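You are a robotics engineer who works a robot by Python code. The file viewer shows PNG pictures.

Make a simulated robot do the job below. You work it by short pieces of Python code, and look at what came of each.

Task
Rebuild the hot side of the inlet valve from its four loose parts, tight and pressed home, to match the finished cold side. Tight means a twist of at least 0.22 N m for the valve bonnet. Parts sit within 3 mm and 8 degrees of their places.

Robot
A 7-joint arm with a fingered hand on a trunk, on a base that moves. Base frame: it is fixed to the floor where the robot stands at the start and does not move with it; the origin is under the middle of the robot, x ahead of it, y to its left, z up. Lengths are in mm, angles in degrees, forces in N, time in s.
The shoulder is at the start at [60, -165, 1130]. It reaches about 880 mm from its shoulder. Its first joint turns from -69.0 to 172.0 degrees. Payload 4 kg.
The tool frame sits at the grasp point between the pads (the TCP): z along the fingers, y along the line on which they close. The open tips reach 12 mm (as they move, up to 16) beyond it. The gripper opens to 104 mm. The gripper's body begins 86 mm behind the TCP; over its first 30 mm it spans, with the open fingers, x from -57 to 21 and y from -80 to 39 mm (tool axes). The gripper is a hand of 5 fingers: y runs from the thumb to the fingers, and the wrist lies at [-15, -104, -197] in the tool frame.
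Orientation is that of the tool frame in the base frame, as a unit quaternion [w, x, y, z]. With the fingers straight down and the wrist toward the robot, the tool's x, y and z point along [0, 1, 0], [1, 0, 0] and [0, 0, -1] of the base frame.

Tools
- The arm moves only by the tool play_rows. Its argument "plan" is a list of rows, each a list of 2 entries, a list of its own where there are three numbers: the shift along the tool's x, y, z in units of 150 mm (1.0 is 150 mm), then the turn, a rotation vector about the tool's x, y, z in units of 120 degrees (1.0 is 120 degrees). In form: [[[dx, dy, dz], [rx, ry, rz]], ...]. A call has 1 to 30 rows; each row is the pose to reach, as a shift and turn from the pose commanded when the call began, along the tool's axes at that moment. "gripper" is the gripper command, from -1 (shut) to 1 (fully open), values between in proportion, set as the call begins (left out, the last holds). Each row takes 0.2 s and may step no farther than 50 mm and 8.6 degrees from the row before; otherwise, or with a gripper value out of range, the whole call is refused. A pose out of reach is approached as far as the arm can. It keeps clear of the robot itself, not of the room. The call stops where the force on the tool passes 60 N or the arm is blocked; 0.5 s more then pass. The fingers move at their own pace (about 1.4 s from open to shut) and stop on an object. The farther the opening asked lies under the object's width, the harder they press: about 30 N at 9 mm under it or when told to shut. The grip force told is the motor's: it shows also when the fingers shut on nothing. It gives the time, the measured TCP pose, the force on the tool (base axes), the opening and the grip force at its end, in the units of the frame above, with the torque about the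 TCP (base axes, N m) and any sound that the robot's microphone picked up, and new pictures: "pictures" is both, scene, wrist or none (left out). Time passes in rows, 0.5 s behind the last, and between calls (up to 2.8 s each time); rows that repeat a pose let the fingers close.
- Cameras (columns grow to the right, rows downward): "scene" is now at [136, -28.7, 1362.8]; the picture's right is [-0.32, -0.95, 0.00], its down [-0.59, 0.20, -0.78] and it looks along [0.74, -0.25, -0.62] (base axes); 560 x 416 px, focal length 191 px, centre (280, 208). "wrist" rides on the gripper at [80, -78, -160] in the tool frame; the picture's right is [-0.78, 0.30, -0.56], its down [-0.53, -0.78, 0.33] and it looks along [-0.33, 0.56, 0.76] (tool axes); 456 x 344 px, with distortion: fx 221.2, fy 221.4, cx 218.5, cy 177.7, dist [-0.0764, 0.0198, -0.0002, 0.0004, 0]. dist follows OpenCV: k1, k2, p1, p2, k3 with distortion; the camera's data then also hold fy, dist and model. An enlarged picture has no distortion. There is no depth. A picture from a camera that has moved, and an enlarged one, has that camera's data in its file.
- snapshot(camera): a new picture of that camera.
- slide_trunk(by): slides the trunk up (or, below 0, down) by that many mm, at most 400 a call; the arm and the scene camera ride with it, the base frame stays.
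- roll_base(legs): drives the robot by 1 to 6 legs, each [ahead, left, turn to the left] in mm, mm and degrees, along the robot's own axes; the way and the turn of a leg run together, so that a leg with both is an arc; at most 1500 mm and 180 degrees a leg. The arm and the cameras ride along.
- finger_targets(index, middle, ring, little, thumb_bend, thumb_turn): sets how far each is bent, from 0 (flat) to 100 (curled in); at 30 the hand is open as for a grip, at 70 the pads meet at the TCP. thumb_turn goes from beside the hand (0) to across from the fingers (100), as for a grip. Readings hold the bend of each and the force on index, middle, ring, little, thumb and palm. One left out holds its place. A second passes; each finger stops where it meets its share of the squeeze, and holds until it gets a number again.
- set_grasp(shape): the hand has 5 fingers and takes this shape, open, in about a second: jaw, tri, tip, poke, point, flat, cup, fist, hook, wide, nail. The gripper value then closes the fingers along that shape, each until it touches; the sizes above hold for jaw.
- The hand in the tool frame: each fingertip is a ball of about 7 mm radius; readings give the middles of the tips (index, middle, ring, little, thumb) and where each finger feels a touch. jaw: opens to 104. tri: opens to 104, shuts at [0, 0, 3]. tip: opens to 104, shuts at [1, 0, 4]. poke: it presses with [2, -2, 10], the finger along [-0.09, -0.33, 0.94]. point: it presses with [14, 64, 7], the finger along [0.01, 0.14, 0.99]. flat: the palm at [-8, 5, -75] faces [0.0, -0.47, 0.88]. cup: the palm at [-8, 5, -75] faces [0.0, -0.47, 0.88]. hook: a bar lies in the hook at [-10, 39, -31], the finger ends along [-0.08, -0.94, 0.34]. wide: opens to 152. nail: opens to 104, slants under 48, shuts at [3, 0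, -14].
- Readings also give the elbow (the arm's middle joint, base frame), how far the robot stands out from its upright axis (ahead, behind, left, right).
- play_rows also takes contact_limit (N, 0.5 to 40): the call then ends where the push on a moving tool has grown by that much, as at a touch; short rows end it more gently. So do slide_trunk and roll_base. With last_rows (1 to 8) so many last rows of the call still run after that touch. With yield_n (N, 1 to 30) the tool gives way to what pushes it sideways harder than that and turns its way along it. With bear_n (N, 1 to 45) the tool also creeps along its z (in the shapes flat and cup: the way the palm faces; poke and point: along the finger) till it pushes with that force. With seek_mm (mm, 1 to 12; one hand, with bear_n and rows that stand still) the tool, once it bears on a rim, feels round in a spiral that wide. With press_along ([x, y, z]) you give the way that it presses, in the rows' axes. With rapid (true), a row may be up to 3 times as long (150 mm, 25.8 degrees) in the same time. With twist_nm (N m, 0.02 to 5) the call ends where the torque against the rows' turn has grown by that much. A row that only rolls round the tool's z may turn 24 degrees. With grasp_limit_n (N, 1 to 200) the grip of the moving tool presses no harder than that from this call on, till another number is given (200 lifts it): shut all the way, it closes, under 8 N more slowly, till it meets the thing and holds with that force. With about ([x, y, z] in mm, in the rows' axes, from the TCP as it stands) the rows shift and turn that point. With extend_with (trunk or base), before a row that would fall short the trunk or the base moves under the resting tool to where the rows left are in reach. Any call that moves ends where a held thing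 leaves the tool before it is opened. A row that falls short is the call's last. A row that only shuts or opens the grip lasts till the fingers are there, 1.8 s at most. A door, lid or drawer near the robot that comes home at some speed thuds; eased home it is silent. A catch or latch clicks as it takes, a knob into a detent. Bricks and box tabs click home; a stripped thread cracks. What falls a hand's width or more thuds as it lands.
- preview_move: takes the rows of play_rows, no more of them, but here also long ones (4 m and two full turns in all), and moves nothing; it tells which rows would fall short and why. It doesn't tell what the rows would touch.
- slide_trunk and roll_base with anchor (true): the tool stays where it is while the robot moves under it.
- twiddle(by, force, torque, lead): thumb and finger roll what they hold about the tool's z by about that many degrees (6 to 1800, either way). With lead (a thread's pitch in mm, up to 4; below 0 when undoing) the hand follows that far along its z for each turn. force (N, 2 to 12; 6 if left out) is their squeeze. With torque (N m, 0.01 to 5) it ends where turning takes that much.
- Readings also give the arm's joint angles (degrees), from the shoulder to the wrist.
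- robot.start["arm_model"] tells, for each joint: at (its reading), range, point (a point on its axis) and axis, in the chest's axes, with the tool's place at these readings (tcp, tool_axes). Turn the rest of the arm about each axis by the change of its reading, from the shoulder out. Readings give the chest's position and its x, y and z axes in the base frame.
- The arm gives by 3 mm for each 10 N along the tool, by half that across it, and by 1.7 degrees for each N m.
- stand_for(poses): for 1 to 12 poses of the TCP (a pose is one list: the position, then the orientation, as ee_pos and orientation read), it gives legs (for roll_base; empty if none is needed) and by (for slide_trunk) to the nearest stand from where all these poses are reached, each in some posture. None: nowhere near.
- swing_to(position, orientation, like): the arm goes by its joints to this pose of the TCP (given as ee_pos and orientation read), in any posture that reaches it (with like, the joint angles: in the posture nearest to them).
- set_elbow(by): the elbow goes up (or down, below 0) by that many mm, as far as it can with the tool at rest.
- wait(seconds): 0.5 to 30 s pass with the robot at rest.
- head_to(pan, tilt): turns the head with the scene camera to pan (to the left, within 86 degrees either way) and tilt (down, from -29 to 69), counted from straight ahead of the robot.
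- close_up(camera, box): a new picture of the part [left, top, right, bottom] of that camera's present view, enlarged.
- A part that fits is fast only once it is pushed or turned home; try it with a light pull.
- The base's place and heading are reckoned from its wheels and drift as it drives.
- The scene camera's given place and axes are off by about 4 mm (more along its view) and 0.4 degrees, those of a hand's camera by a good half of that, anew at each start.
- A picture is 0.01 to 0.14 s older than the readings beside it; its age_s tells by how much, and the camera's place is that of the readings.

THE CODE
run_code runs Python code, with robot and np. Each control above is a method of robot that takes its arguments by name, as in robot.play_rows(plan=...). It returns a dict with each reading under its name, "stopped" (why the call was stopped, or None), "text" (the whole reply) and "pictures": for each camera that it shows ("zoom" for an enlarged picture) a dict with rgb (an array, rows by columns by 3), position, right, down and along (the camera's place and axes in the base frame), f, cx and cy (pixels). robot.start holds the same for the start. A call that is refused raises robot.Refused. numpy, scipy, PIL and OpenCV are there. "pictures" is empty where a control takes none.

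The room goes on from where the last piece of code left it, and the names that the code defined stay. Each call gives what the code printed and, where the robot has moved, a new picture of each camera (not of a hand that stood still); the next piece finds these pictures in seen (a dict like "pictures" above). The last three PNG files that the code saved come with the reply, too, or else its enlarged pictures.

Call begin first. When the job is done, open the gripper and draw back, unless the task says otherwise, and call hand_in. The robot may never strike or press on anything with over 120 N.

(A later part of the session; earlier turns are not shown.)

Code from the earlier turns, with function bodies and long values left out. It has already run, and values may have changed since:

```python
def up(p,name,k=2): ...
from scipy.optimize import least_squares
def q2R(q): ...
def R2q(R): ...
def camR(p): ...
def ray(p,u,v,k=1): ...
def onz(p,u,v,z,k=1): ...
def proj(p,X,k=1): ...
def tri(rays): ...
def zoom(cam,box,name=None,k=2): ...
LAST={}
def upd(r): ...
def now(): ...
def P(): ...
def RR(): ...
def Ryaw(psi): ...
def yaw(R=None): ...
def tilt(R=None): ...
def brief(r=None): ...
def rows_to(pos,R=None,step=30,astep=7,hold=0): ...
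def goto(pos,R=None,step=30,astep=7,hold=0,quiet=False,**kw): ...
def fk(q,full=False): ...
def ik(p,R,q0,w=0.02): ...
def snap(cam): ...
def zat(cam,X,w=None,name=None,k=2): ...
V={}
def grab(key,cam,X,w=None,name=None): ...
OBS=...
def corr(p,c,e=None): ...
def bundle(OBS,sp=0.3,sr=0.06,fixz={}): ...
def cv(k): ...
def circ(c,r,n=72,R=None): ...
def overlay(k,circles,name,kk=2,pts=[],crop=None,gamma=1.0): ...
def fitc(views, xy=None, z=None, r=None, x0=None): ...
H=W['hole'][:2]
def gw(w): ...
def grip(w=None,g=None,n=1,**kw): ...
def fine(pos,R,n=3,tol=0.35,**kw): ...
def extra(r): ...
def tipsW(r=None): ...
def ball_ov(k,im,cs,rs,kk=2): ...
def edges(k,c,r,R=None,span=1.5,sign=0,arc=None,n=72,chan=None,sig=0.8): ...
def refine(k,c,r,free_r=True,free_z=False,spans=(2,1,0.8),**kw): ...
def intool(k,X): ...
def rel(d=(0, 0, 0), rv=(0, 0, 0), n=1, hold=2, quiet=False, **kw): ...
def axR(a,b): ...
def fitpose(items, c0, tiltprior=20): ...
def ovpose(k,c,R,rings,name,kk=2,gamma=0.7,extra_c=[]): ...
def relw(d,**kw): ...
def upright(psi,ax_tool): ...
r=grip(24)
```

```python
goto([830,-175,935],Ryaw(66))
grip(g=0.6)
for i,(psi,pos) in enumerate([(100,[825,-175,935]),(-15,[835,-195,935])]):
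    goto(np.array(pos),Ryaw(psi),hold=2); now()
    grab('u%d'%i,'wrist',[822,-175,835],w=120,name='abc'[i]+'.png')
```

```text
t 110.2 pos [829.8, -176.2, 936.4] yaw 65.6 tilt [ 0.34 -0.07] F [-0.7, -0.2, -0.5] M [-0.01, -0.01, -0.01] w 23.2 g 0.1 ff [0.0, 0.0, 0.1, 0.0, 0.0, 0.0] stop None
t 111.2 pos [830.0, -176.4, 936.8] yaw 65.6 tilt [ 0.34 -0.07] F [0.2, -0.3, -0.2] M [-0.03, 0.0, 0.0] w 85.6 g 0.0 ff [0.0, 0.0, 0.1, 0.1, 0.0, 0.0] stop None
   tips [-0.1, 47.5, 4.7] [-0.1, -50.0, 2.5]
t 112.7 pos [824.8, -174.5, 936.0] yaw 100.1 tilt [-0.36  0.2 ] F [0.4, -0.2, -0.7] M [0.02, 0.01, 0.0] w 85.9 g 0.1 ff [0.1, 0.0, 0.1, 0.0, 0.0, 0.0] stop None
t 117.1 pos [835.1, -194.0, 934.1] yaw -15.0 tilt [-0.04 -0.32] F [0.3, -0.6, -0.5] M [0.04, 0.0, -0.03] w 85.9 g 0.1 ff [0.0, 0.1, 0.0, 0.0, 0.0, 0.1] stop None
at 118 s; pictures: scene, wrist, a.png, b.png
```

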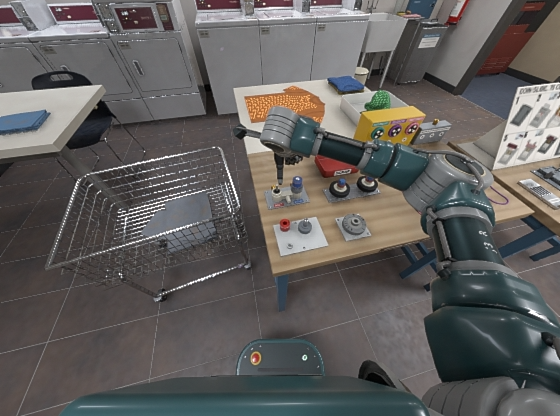

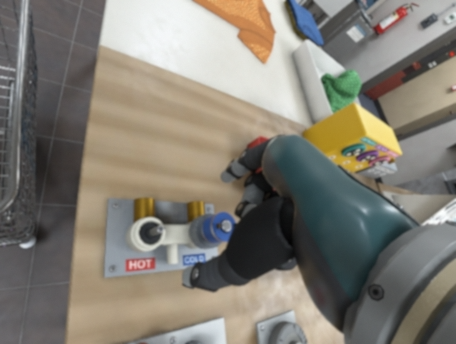

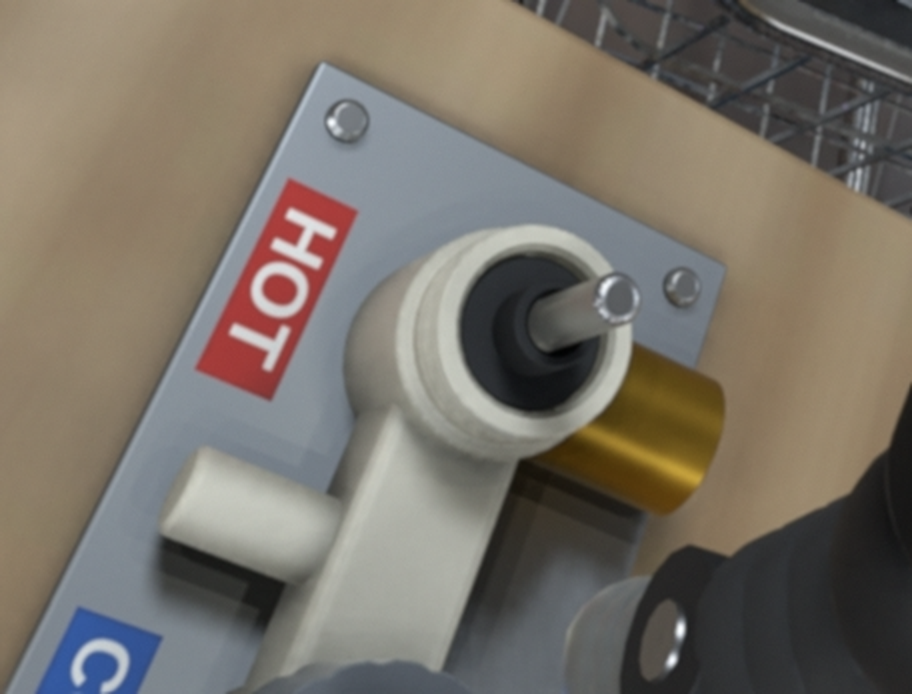

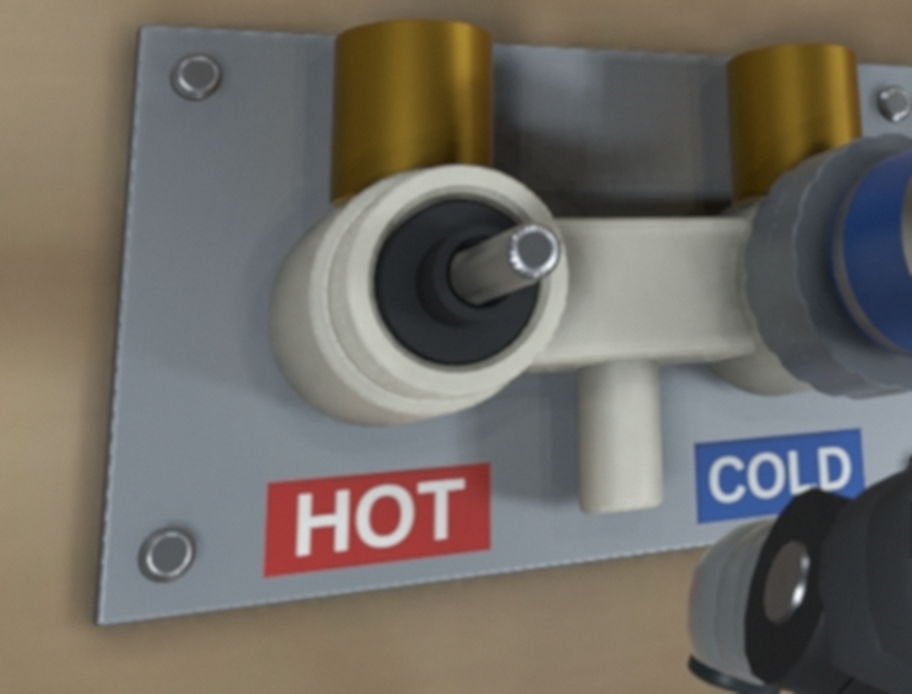

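```python
OBS['u0']=dict(sFL=(348,119),sBL=(683,285),FL=(322,62),BL=(727,264),hBL=(289,178),hTL=(359,210),hTR=(272,402),hBR=(195,369),cBL=(78,605),cTL=(164,635),pl2=(619,297))
OBS['u1']=dict(sFL=(167,552),sBL=(197,74),sBR=(895,102),FL=(99,623),BL=(141,27),hBL=(264,577),hTL=(268,482),hTR=(491,461),hBR=(490,549),cBL=(698,523),cTL=(695,443),pl2=(535,249))
OBS['q5']=dict(sBL=(457,113),BL=(495,41),pl2=(524,304))
OBS['q6']=dict(sBL=(311,513),BL=(251,493),pl2=(547,352),coldtop=(1030,200),hTL=(479,801),hTR=(702,762),cTL=(936,716),cBL=(956,783))
CAL,EV,W=bundle(OBS)
for n in ['hole','pl2','coldtop','bontop','coil','pltop','tBL']: print(n,W[n])
print('plunger length',W['pltop'][2]-W['tBL'][2],'top above seat floor',W['pl2'][2]-W['hole'][2])
H=W['hole'][:2];B=W['bontop'][:2];K=W['coil'][:2]
```

```text
v0 rms 0.98 E [-0.03  0.31 -0.34 -0.06  0.01  0.03]
v1 rms 0.74 E [-0.36  0.09  0.05  0.03  0.07 -0.03]
v2 rms 0.74 E [0.02 0.33 0.07 0.07 0.03 0.07]
h0 rms 0.85 E [ 0.1  -0.07 -0.04 -0.06  0.01  0.02]
h1 rms 0.81 E [-0.08  0.04  0.1  -0.   -0.    0.01]
t0 rms 0.49 E [ 0.06 -0.35 -0.2  -0.04 -0.01 -0.03]
t1 rms 0.58 E [-0.25  0.08  0.02  0.    0.04 -0.02]
t2 rms 0.63 E [ 0.37 -0.21 -0.01 -0.02 -0.07 -0.  ]
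w0 rms 0.91 E [-0.07  0.07  0.1   0.04 -0.01  0.03]
u0 rms 0.79 E [-0.14 -0.15  0.21  0.01  0.04 -0.04]
u1 rms 0.69 E [ 0.03 -0.21 -0.18 -0.03 -0.03  0.01]
q5 rms 0.6 E [ 0.37  0.03  0.26  0.04 -0.1  -0.02]
q6 rms 0.97 E [-0.02  0.02 -0.06  0.07 -0.01 -0.04]
{'wrist': array([ 1.66,  0.12,  1.88, -0.11, -0.23,  0.2 ]), 'scene': array([ 0.18, -0.28,  0.04,  0.03,  0.14,  0.58])} [1.13 0.74 1.47 0.08 0.07 0.11 1.36 1.78 1.8  0.12 0.11 0.11] [0.37 0.38 2.21]
hole [ 828.99 -169.77  840.58]
pl2 [ 828.47 -170.26  875.43]
coldtop [ 845.68 -242.2   887.93]
bontop [ 695.59 -260.82  859.32]
coil [ 699.46 -195.93  834.61]
pltop [ 631.37 -209.63  839.06]
tBL [ 709.18 -157.59  806.46]
plunger length 32.60340067424795 top above seat floor 34.85073437087169
at 118 s; pictures: none, as the robot has not moved
```

```python
goto([740,-250,960],Ryaw(66))
r=upd(robot.set_grasp(shape='tri'));extra(r)
r=grip(58,grasp_limit_n=12);extra(r)
goto([B[0],B[1],905],Ryaw(66),step=15,hold=2);now();extra(LAST)
grab('b1','wrist',[*B,850],w=150,name='a.png');grab('b2','scene',[*B,880],w=90,name='b.png');
```

```text
t 120.5 pos [739.9, -251.2, 958.6] yaw 66.2 tilt [0.27 0.18] F [-0.3, 0.2, -0.1] M [-0.05, 0.02, -0.01] w 85.9 g 0.1 ff [0.0, 0.1, 0.0, 0.1, 0.0, 0.0] stop None
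['bend: [31.0, 34.0, 95.0, 96.0, 34.0, 98.0]', 'fingertips: [[9.0, 56.5, 4.2], [-9.9, 52.6, 3.9], [-24.5, -7.1, -55.0], [-36.6, -8.5, -62.1], [-0.1, -58.7, 1.6]]', 'joint angles: [80.1, 52.5, -74.0, 109.4, 93.5, -63.1, -11.2]']
t 122.9 pos [739.9, -250.9, 958.8] yaw 66.1 tilt [0.14 0.09] F [0.4, -0.2, 0.5] M [0.01, 0.01, 0.0] w 57.3 g 0.0 ff [0.1, 0.1, 0.0, 0.0, 0.0, 0.0] stop None
   tips [7.3, 36.5, 4.4] [-0.7, -35.7, 3.4]
['mean force: [0.17, -0.09, -0.01]', 'bend: [47.0, 48.0, 95.0, 96.0, 48.0, 100.0]', 'fingertips: [[7.3, 36.5, 4.4], [-8.5, 34.7, 4.0], [-24.5, -7.1, -55.0], [-36.6, -8.5, -62.1], [-0.7, -35.7, 3.4]]', 'joint angles: [80.1, 52.5, -74.0, 109.4, 93.5, -63.1, -11.2]', "joints allow a turn about the tool's z of: [170.0, -160.0]"]
t 124.7 pos [694.9, -261.2, 905.1] yaw 66.1 tilt [0.14 0.09] F [-0.5, -0.7, 0.1] M [-0.01, 0.01, -0.01] w 58.1 g 0.0 ff [0.0, 0.1, 0.1, 0.0, 0.0, 0.1] stop None
['mean force: [0.22, 0.3, 0.31]', 'bend: [47.0, 48.0, 95.0, 96.0, 48.0, 100.0]', 'fingertips: [[7.3, 36.5, 4.4], [-8.7, 36.5, 3.7], [-24.5, -7.1, -55.0], [-36.6, -8.5, -62.1], [-0.1, -37.1, 3.6]]', 'joint angles: [73.2, 58.7, -76.1, 118.7, 87.1, -56.8, -8.6]']
at 125 s; pictures: scene, wrist, a.png, b.png
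```

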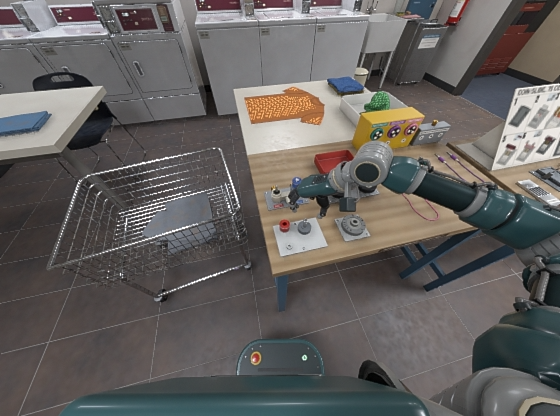

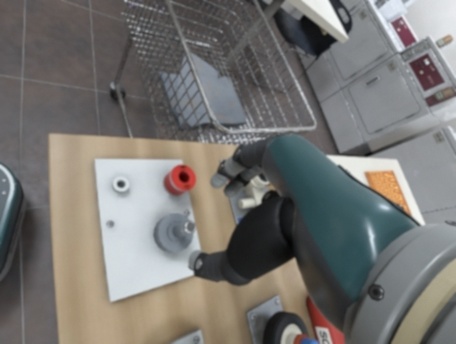

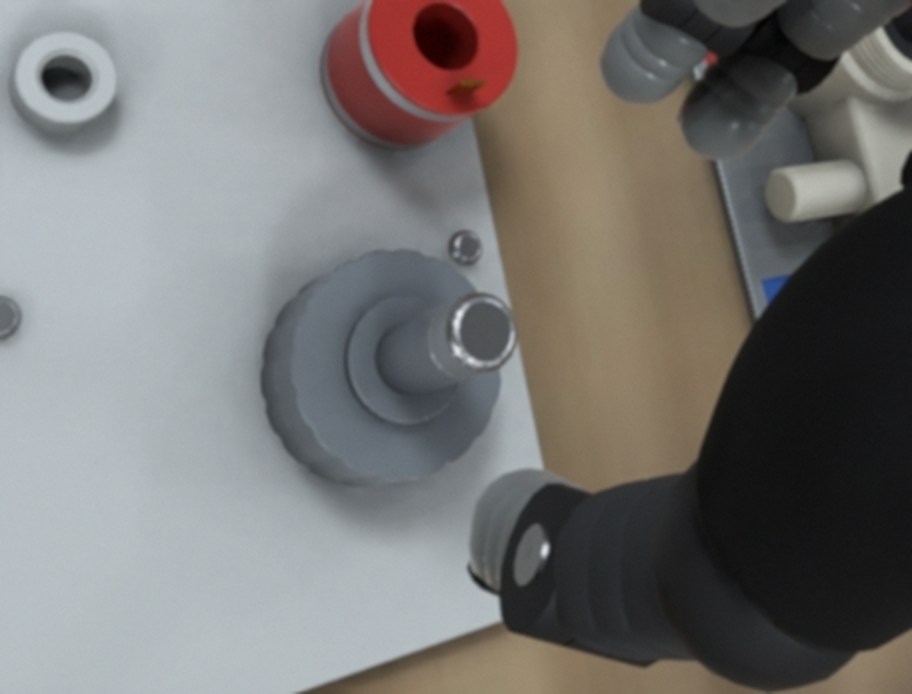

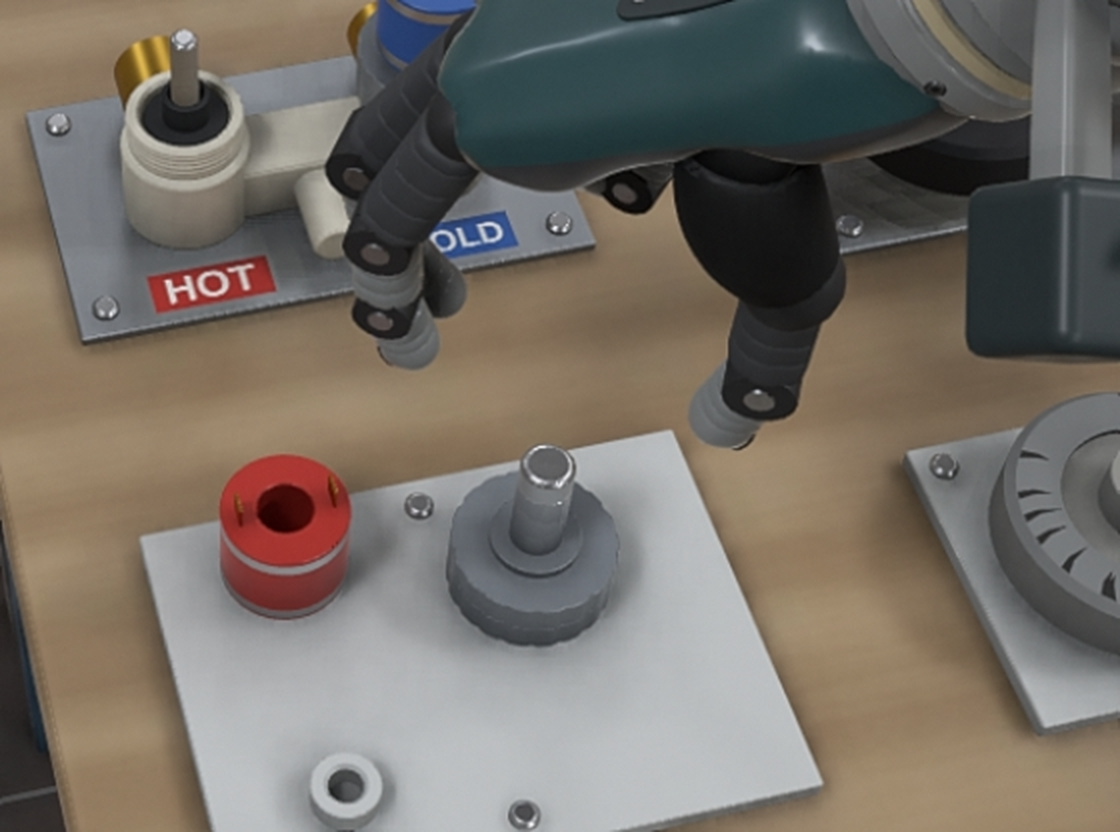

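```python
print(onz(cv('b1'),483,332,859.3,2),B)
R=Ryaw(30)
goto([B[0],B[1],890],R,hold=2)
goto([B[0],B[1],845],R,step=10,hold=3)
grab('b3','wrist',[*B,835],w=150,name='a.png');grab('b4','scene',[*B,850],w=90,name='b.png');
```

```text
[ 695.53 -261.35  859.3 ] [ 695.59 -260.82]
t 127.1 pos [696.1, -260.4, 889.6] yaw 30.0 tilt [ 0.26 -0.02] F [0.5, -0.2, 0.4] M [0.01, -0.02, 0.02] w 58.1 g 0.0 ff [0.0, 0.0, 0.1, 0.1, 0.0, 0.0] stop None
t 128.8 pos [695.3, -260.3, 844.7] yaw 30.0 tilt [-0.36  0.07] F [0.6, 0.3, -0.2] M [-0.02, -0.02, -0.02] w 58.1 g 0.1 ff [0.0, 0.1, 0.0, 0.0, 0.0, 0.0] stop None
at 129 s; pictures: scene, wrist, a.png, b.png
```

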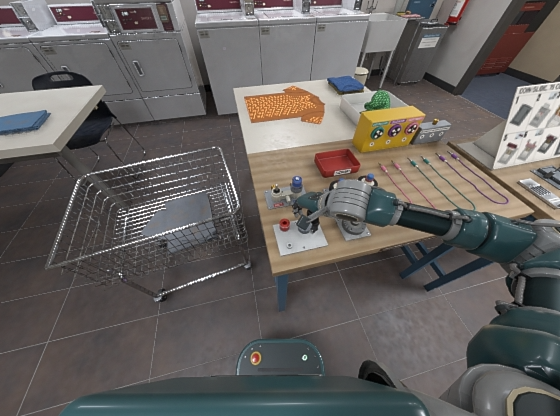

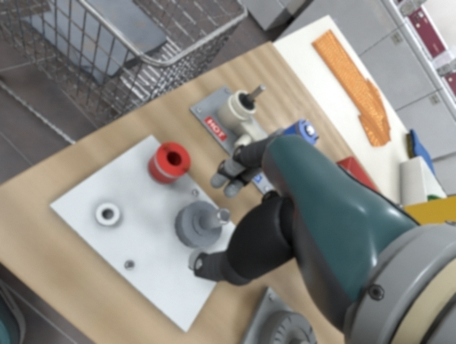

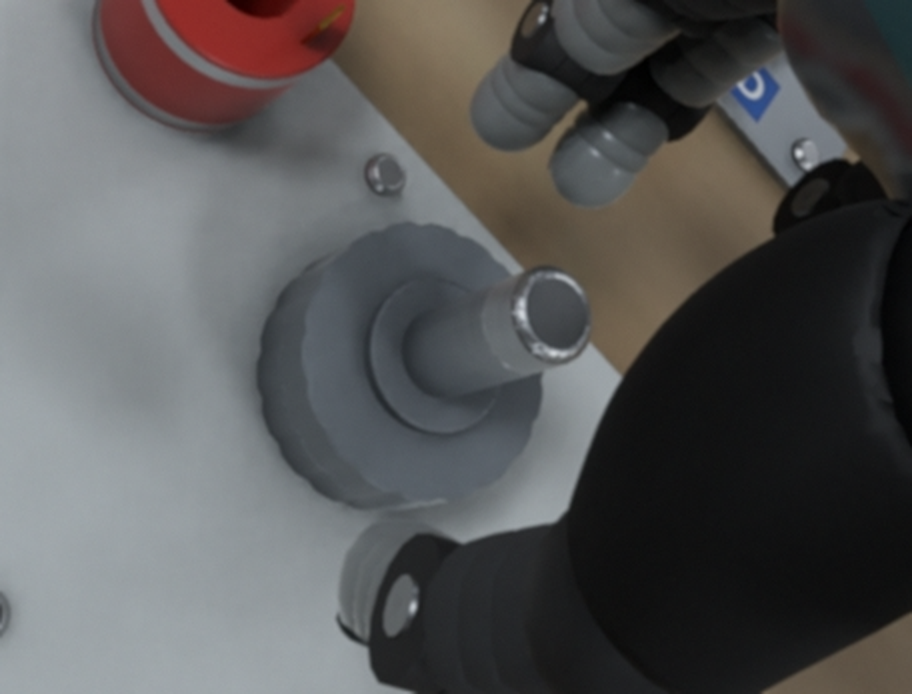

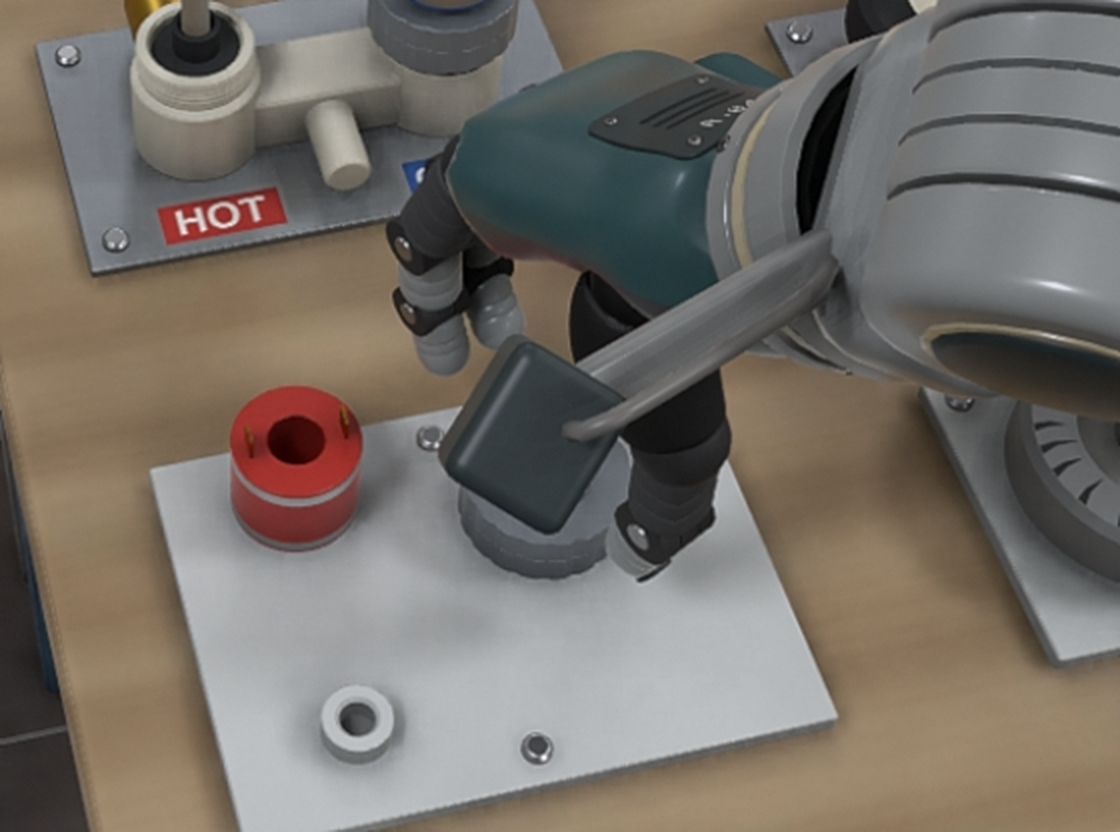

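```python
X=onz(cv('b3'),556,313,859.3,2);o=intool('b3',X);print(X,o)
r=rel([o[0]+0.5,o[1],P()[2]-821.0],n=10,hold=1,contact_limit=5);extra(r)
r=grip(g=-1,grasp_limit_n=12);extra(r)
r=now();brief();extra(r)
grab('b5','wrist',[*B,828],w=150,name='a.png');
```

```text
[ 696.87 -262.57  859.3 ] [ -2.69   0.15 -14.61]
t 131.4 pos [696.9, -262.6, 822.3] yaw 30.0 tilt [-0.36  0.07] F [0.4, -0.5, -0.3] M [0.01, 0.01, 0.01] w 58.1 g 0.0 ff [0.0, 0.0, 0.0, 0.0, 0.1, 0.0] stop None
['bend: [47.0, 48.0, 95.0, 96.0, 48.0, 100.0]', 'fingertips: [[7.3, 36.5, 4.4], [-8.7, 36.5, 3.7], [-24.5, -7.1, -55.0], [-36.6, -8.5, -62.1], [-0.1, -37.1, 3.6]]', 'joint angles: [64.0, 56.6, -82.2, 125.6, 44.5, -59.4, 46.6]', "joints allow a turn about the tool's z of: [120.0, -210.0]"]
t 132.7 pos [696.9, -262.6, 822.4] yaw 30.0 tilt [-0.36  0.07] F [-0.1, -0.6, -0.4] M [0.03, -0.04, -0.01] w 38.3 g 12.4 ff [3.5, 3.8, 0.0, 0.0, 7.4, 0.0] stop None
   tips [8.8, 26.5, 3.8] [-0.4, -27.6, 2.7]
['mean force: [0.11, 0.09, -0.11]', 'bend: [56.0, 56.0, 96.0, 97.0, 55.0, 100.0]', 'fingertips: [[8.8, 26.5, 3.8], [-9.3, 24.8, 3.9], [-24.9, -6.7, -57.5], [-36.3, -8.5, -63.1], [-0.4, -27.6, 2.7]]', 'touch: [[7.2, 20.4, 3.8], [-6.3, 20.0, 4.1], -, -, [0.1, -22.6, 3.6]]', 'joint angles: [64.0, 56.6, -82.2, 125.7, 44.5, -59.4, 46.6]', "joints allow a turn about the tool's z of: [120.0, -210.0]"]
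t 133.2 pos [696.9, -262.6, 822.2] yaw 30.0 tilt [-0.36  0.07] F [0.6, 0.0, 0.4] M [0.02, 0.01, 0.0] w 37.3 g 12.0 ff [5.6, 5.8, 0.0, 0.1, 11.5, 0.1] stop None
['mean force: [-0.16, -0.05, -0.32]', 'bend: [56.0, 57.0, 99.0, 100.0, 55.0, 100.0]', 'fingertips: [[9.1, 25.5, 3.5], [-9.3, 24.8, 3.9], [-25.4, -7.1, -63.1], [-36.0, -8.2, -67.4], [-0.4, -27.6, 2.7]]', 'touch: [[6.6, 20.1, 3.6], [-7.0, 20.0, 3.8], -, -, [-0.7, -22.4, 2.8]]', 'joint angles: [64.0, 56.6, -82.2, 125.6, 44.5, -59.4, 46.7]']
at 133 s; pictures: scene, wrist, a.png
```

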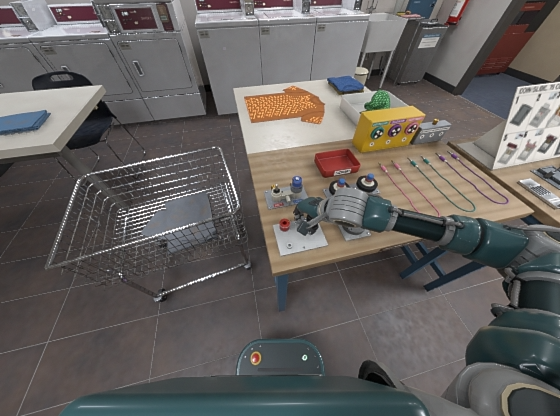

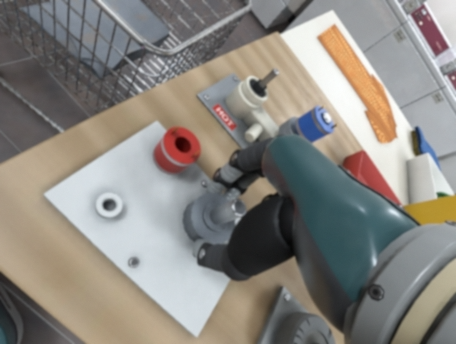

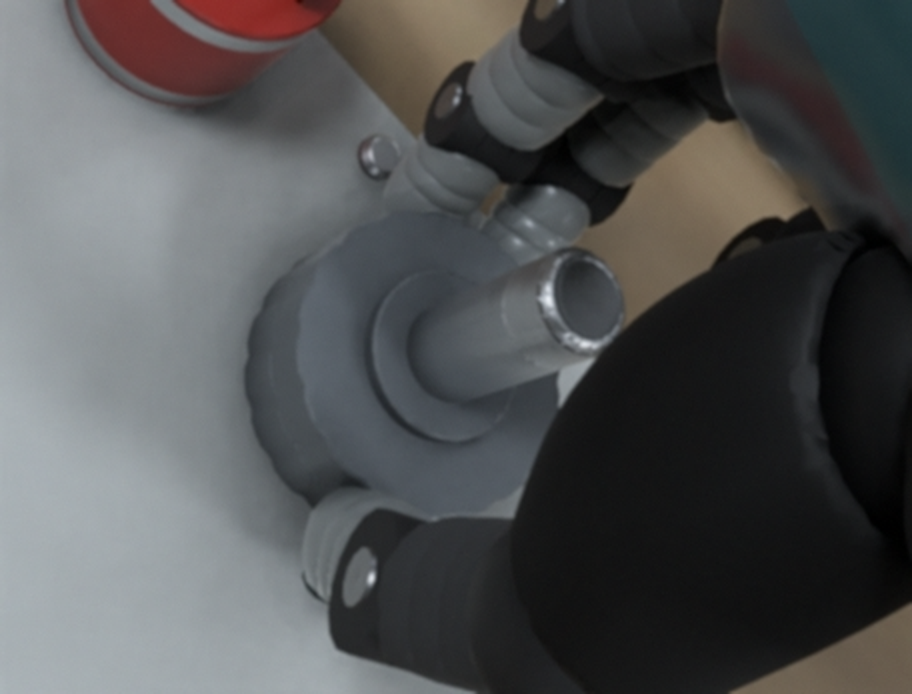

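```python
r=rel([0,0,-24],n=4,hold=1);extra(r)
rel([0,0,-75],n=5,hold=0)
r=goto([760,-200,925],Ryaw(72),step=20,hold=3);now();extra(LAST)
grab('b6','wrist',P()+[0,0,10],w=130,name='a.png');grab('b7','scene',P()+[0,0,12],w=66,name='b.png');
```

```text
t 134.4 pos [695.7, -262.6, 845.6] yaw 30.0 tilt [-0.26  0.02] F [-0.5, -0.1, 0.3] M [0.0, -0.01, 0.0] w 36.7 g 12.0 ff [5.4, 5.4, 0.1, 0.1, 11.1, 0.0] stop None
['bend: [56.0, 57.0, 100.0, 100.0, 55.0, 100.0]', 'fingertips: [[9.1, 25.5, 3.5], [-9.3, 24.8, 3.9], [-24.9, -5.0, -65.5], [-37.1, -6.3, -70.7], [-0.4, -27.6, 2.7]]', 'touch: [[6.6, 19.6, 4.8], [-7.2, 19.4, 4.2], -, -, [-1.0, -21.7, 3.8]]', 'joint angles: [66.7, 57.0, -81.5, 127.0, 47.5, -61.2, 46.4]', "joints allow a turn about the tool's z of: [120.0, -210.0]"]
t 135.8 pos [696.8, -262.7, 919.7] yaw 30.0 tilt [-0.26  0.02] F [-0.2, -0.4, -1.6] M [0.0, -0.03, 0.0] w 36.7 g 12.1 ff [5.4, 5.3, 0.0, 0.0, 11.1, 0.0] stop None
t 137.8 pos [759.4, -200.2, 926.9] yaw 71.8 tilt [-0.21  0.15] F [0.4, -0.1, 0.1] M [0.04, 0.01, -0.02] w 36.7 g 11.9 ff [5.5, 5.4, 0.1, 0.0, 11.1, 0.0] stop None
['mean force: [0.11, 0.03, -0.15]', 'bend: [56.0, 57.0, 100.0, 100.0, 55.0, 100.0]', 'fingertips: [[9.1, 25.5, 3.5], [-9.0, 24.1, 3.9], [-24.9, -5.0, -65.5], [-37.1, -6.3, -70.7], [-0.4, -27.6, 2.7]]', 'touch: [[7.1, 20.0, 3.4], [-6.3, 19.7, 3.3], -, -, [-0.2, -21.8, 3.8]]', 'joint angles: [77.4, 42.6, -74.8, 101.9, 91.9, -62.4, -15.9]']
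at 138 s; pictures: scene, wrist, a.png, b.png
```

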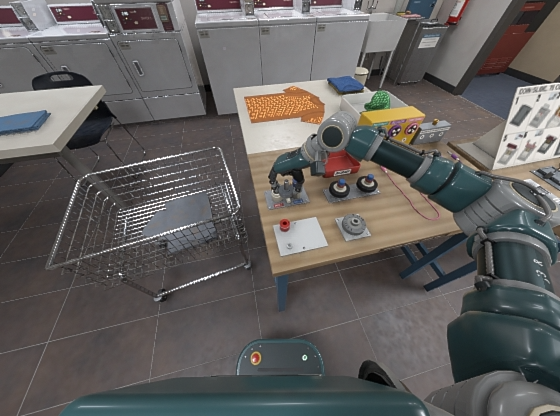

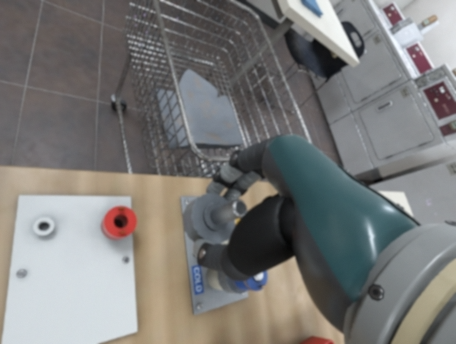

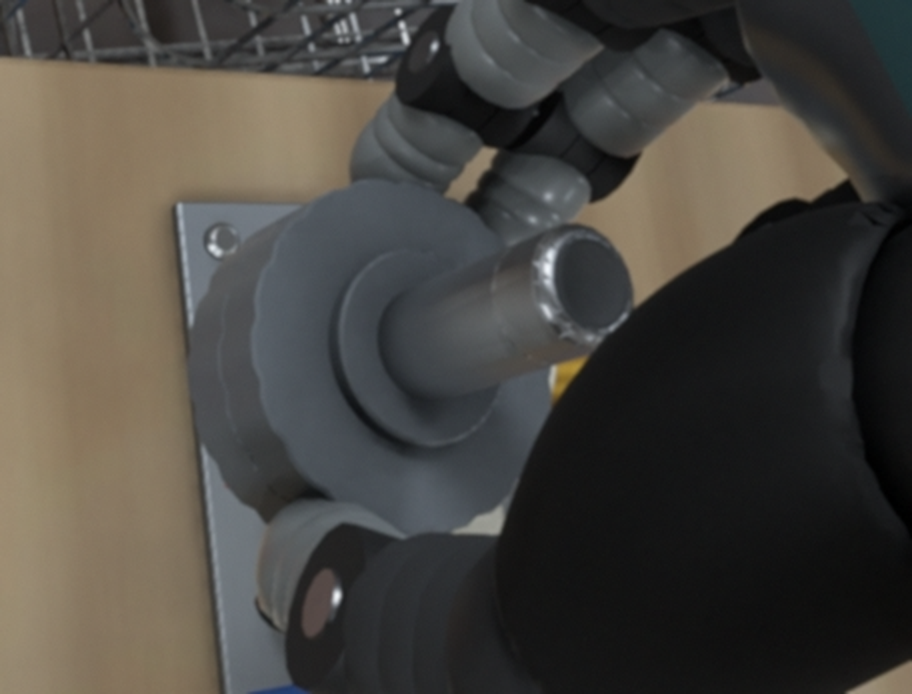

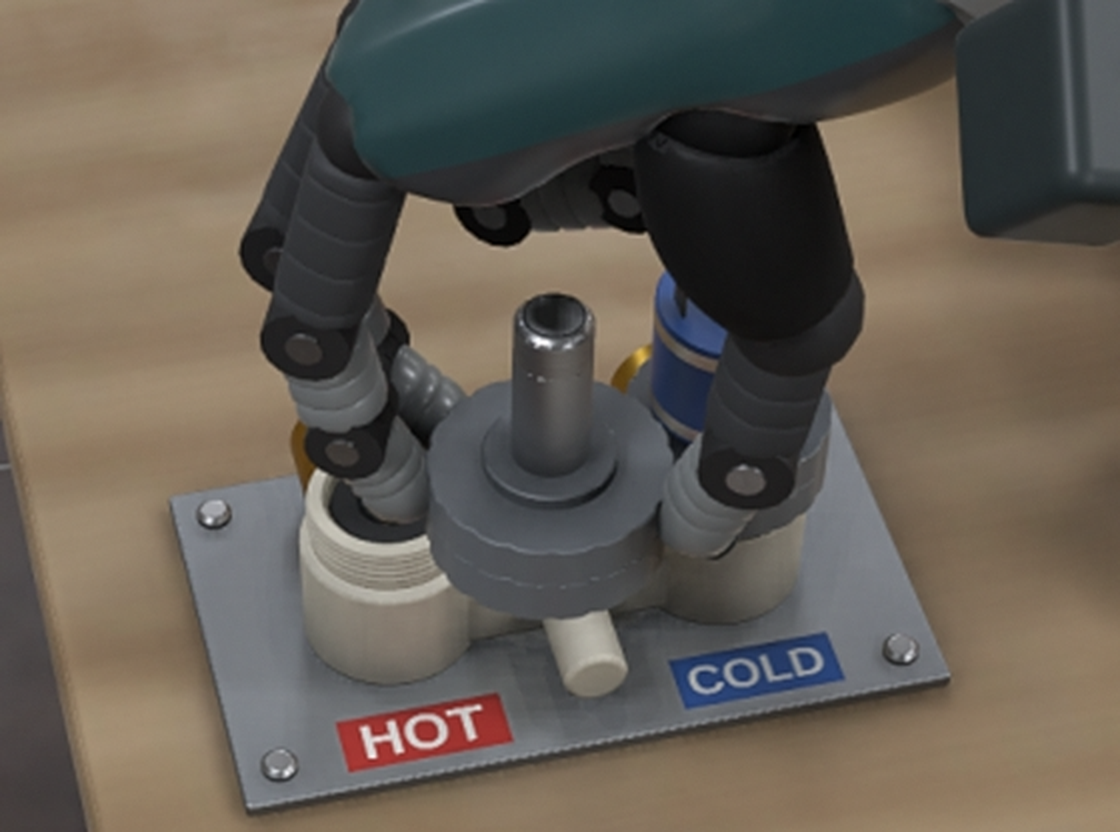

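```python
print('boss',fitc({'s_tr1':[(700,393),(867,393),(783,464)],'b1':[(348,360),(365,312),(400,297),(375,412),(415,423),(450,407)],'t1':[(589,370),(610,325),(635,420)],'t2':[(498,475),(520,425),(545,523)],'t0':[(551,297),(580,250),(595,351)]},x0=[*B,828,12]))
print('flat',fitc({'s_tr1':[(768,266),(841,266),(804,235),(804,297)],'b1':[(458,331),(508,333),(483,302),(483,361)]},x0=[*B,859,5]))
print('bodytop',fitc({'s_tr1':[(627,408),(934,410),(780,537),(730,284)],'b1':[(292,360),(390,250),(499,385),(400,481),(325,445)]},x0=[*B,824,22]))
cb,Rb=fitpose([('b6',52.8,4.9,[(555,280),(585,232),(626,290),(596,331)]),('b6',21,11.8,[(339,345),(355,280),(400,251),(375,420),(435,447),(490,410)]),('b6',17.6,21.7,[(254,340),(275,240),(375,181),(470,207),(290,455),(440,533)]),
('b7',52.8,4.9,[(524,316),(584,316),(554,296),(554,337)]),('b7',21,11.8,[(484,455),(616,455),(550,503)]),('b7',17.6,21.7,[(428,465),(550,555),(670,455),(490,384)]),('b7',0.5,21.7,[(548,617),(460,585),(640,585)])],P()+[0,0,-15])
bb=intool('b6',cb);ba=V['b6']['Rt'].T@Rb[:,2];print(bb,np.degrees(ba))
BR=[(52.8,4.9),(21,11.8),(17.6,21.7),(0.5,21.7)]
ovpose('b6',cb,Rb,BR,'a.png');ovpose('b7',cb,Rb,BR,'b.png')
```

```text
boss (array([ 695.72, -261.09,  827.7 ,   12.1 ]), 0.32)
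flat (array([ 695.63, -261.21,  859.05,    5.01]), 0.14)
bodytop (array([ 696.02, -261.21,  823.31,   21.83]), 0.24)
rms mm 0.47 c [ 757.63 -200.5   912.9 ] axis tilt deg (x,y) [-0.1   0.14]
[ 1.59 -0.98 13.8 ] [  0.38   0.18 -57.29]
at 138 s; pictures: a.png, b.png
```

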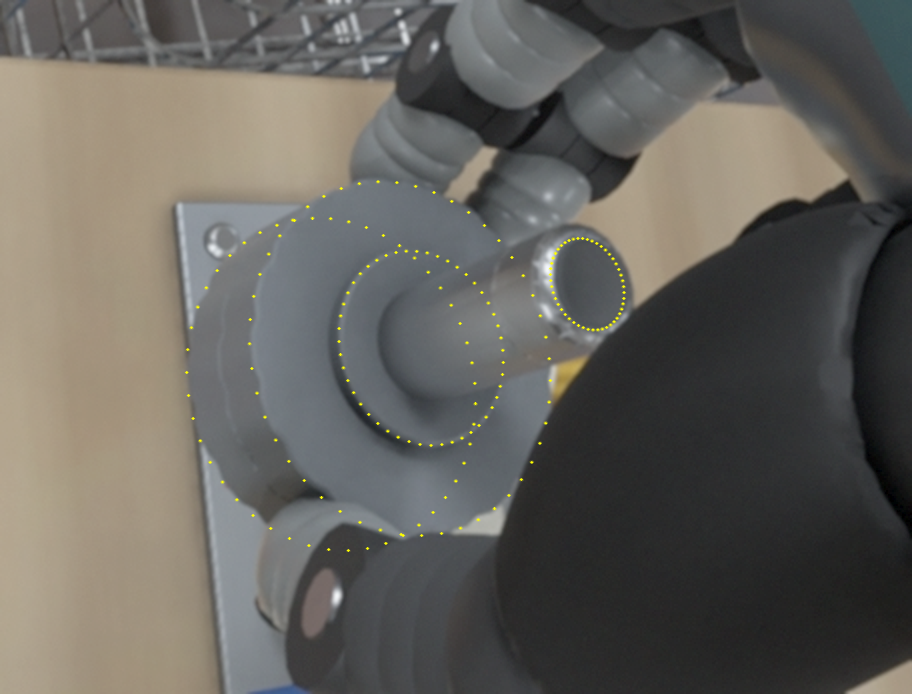

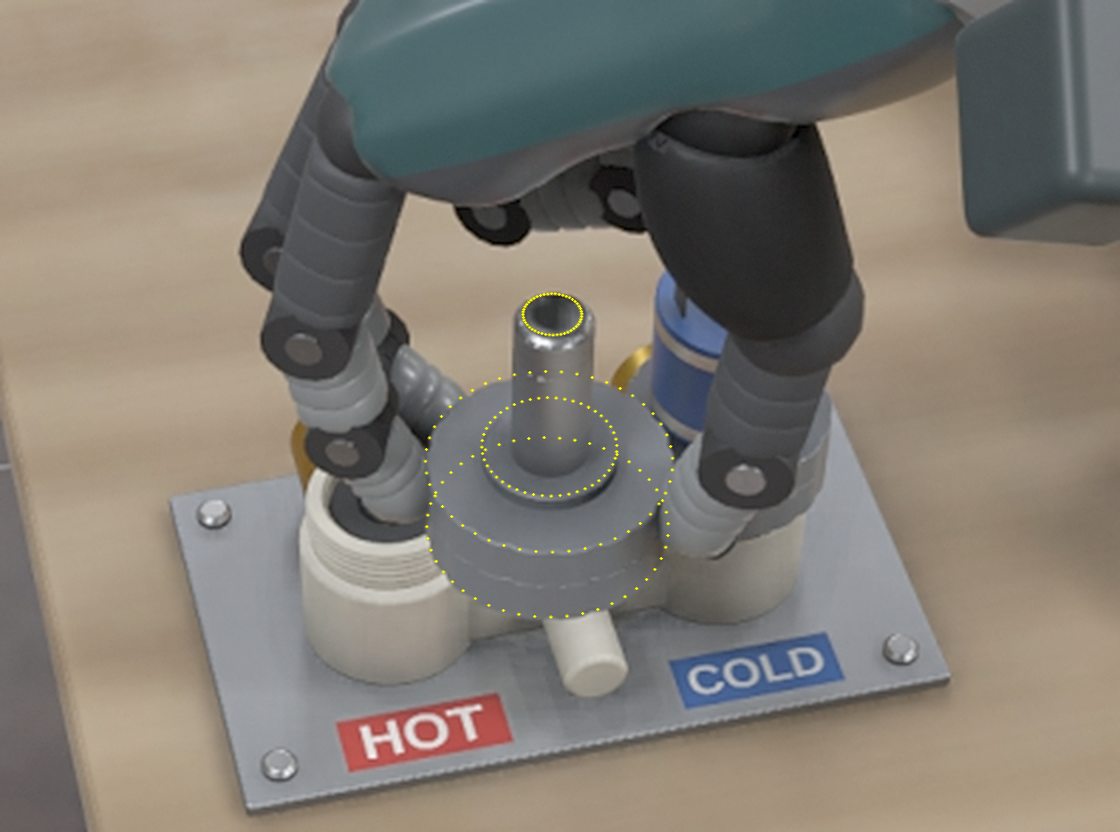

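```python
R=upright(68,ba)
Hs=np.array([828.3,-170.3])
goto(np.r_[Hs,905]-R@bb,R,step=15,hold=2)
goto(np.r_[Hs,881]-R@bb,R,step=6,hold=3)
now();brief()
grab('c1','wrist',[*H,878],w=150,name='a.png');grab('c2','scene',[*H,880],w=66,name='b.png');
```

```text
t 140.1 pos [829.6, -170.7, 918.8] yaw 68.1 tilt [-0.03  0.47] F [0.5, 0.7, -0.5] M [0.03, 0.03, -0.01] w 36.7 g 11.9 ff [5.5, 5.3, 0.0, 0.1, 11.0, 0.0] stop None
t 141.7 pos [831.4, -169.4, 893.9] yaw 68.0 tilt [-0.13 -0.09] F [0.6, -0.2, 0.2] M [0.0, 0.02, -0.03] w 36.7 g 12.2 ff [5.9, 5.9, 0.1, 0.0, 11.5, 0.1] stop None
t 142.2 pos [831.4, -169.3, 894.0] yaw 68.0 tilt [-0.13 -0.09] F [0.0, -0.8, -0.2] M [0.0, -0.02, 0.0] w 36.7 g 11.8 ff [6.3, 6.4, 0.0, 0.1, 11.8, 0.0] stop None
at 142 s; pictures: scene, wrist, a.png, b.png
```

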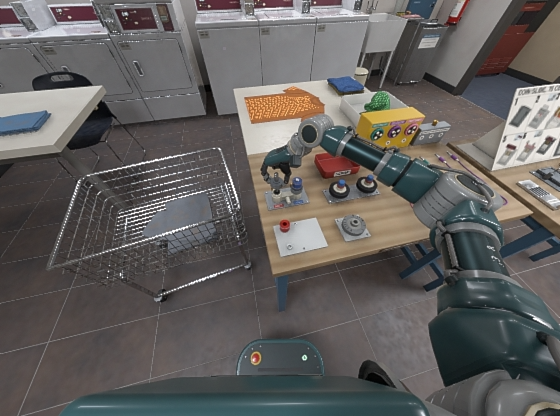

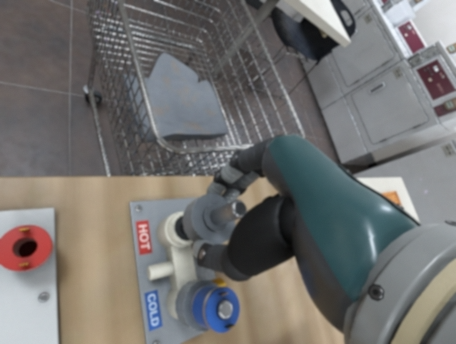

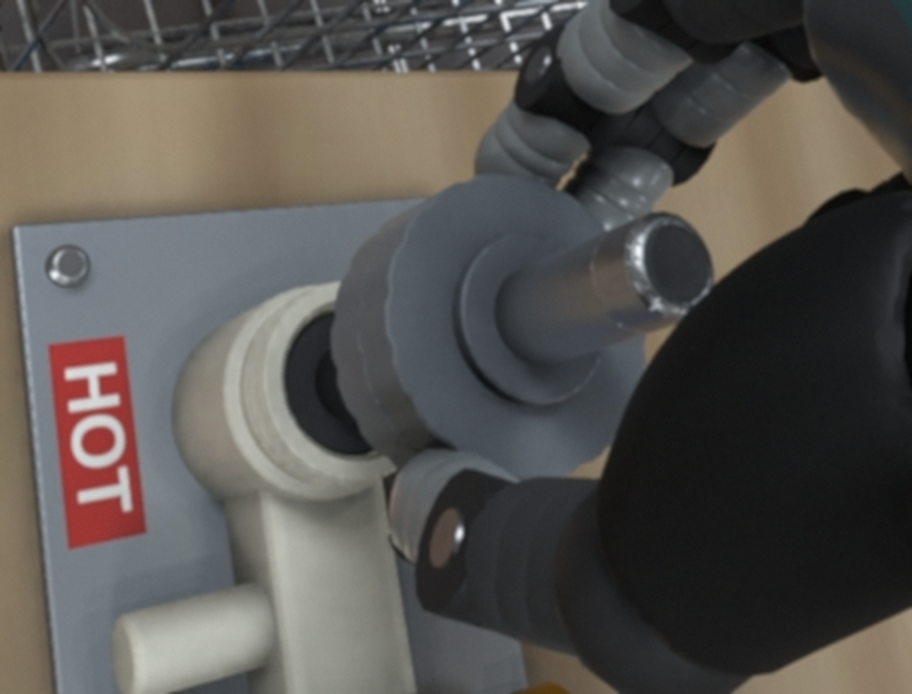

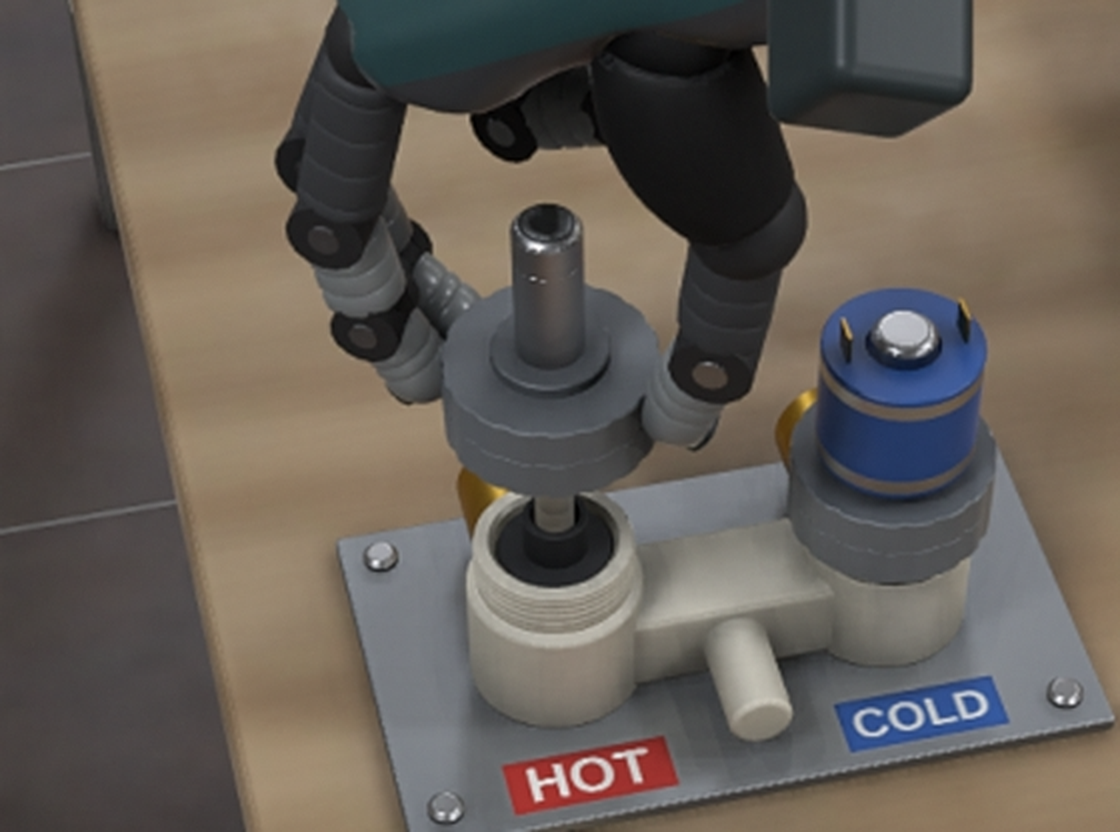

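```python
def localize(k,obs,extra_rings=[]):
    p=V[k]
    def f(e):
        q=corr(p,CAL[p['cam']],e)
        res=[(proj(q,np.array([W[n] for n in obs]),2)-np.array(list(obs.values()))).ravel(),e[:3]/0.6,e[3:]/0.15]
        return np.concatenate(res)
    s=least_squares(f,np.zeros(6));EV[k]=s.x;print(k,'E',s.x,'rms px',np.sqrt(np.mean(s.fun[:-6]**2)).round(2))
localize('c1',dict(sFL=(68,265),FL=(14,227),hBL=(49,346),hTL=(123,336),hTR=(146,533),hBR=(69,548)))
localize('c2',dict(sBL=(380,555),BL=(338,540),sFL=(446,806),sFR=(1065,690),hTL=(503,765),hTR=(665,737),hBR=(677,784),hBL=(514,813),cTL=(835,706),cBL=(851,752),coldtop=(904,327)))
cb,Rb=fitpose([('c1',52.6,5.0,[(645,255),(670,217),(707,265),(682,305)]),('c1',21,12,[(462,310),(478,255),(515,236),(490,378),(545,404),(592,372)]),('c1',17,21.7,[(387,315),(410,220),(490,175),(570,197),(420,415),(540,480)]),
('c2',52.6,5.0,[(521,221),(571,221),(546,205),(546,238)]),('c2',21,12,[(491,350),(609,350),(550,393)]),('c2',17,21.7,[(443,355),(550,432),(658,345)]),('c2',0.3,21.7,[(551,492)])],P()+[0,0,-15])
print('off from axis',cb[:2]-H,'from plunger top',cb+Rb[:,2]*12-W['pl2'])
BR=[(52.6,5.0),(21,12),(17,21.7),(0.3,21.7)]
VR=[([*H,844.3],13.2),([*H,832.7],19)]
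ovpose('c1',cb,Rb,BR,'a.png',extra_c=VR);ovpose('c2',cb,Rb,BR,'b.png',extra_c=VR)
```

```text
c1 E [ 0.33  0.25  0.12  0.08 -0.1  -0.06] rms px 0.49
c2 E [ 0.12 -0.17 -0.59  0.04 -0.03 -0.01] rms px 1.19
rms mm 0.48 c [ 829.79 -170.54  880.44] axis tilt deg (x,y) [-0.49  0.44]
off from axis [ 0.8  -0.77] from plunger top [ 1.22 -0.19 17.01]
at 142 s; pictures: a.png, b.png
```

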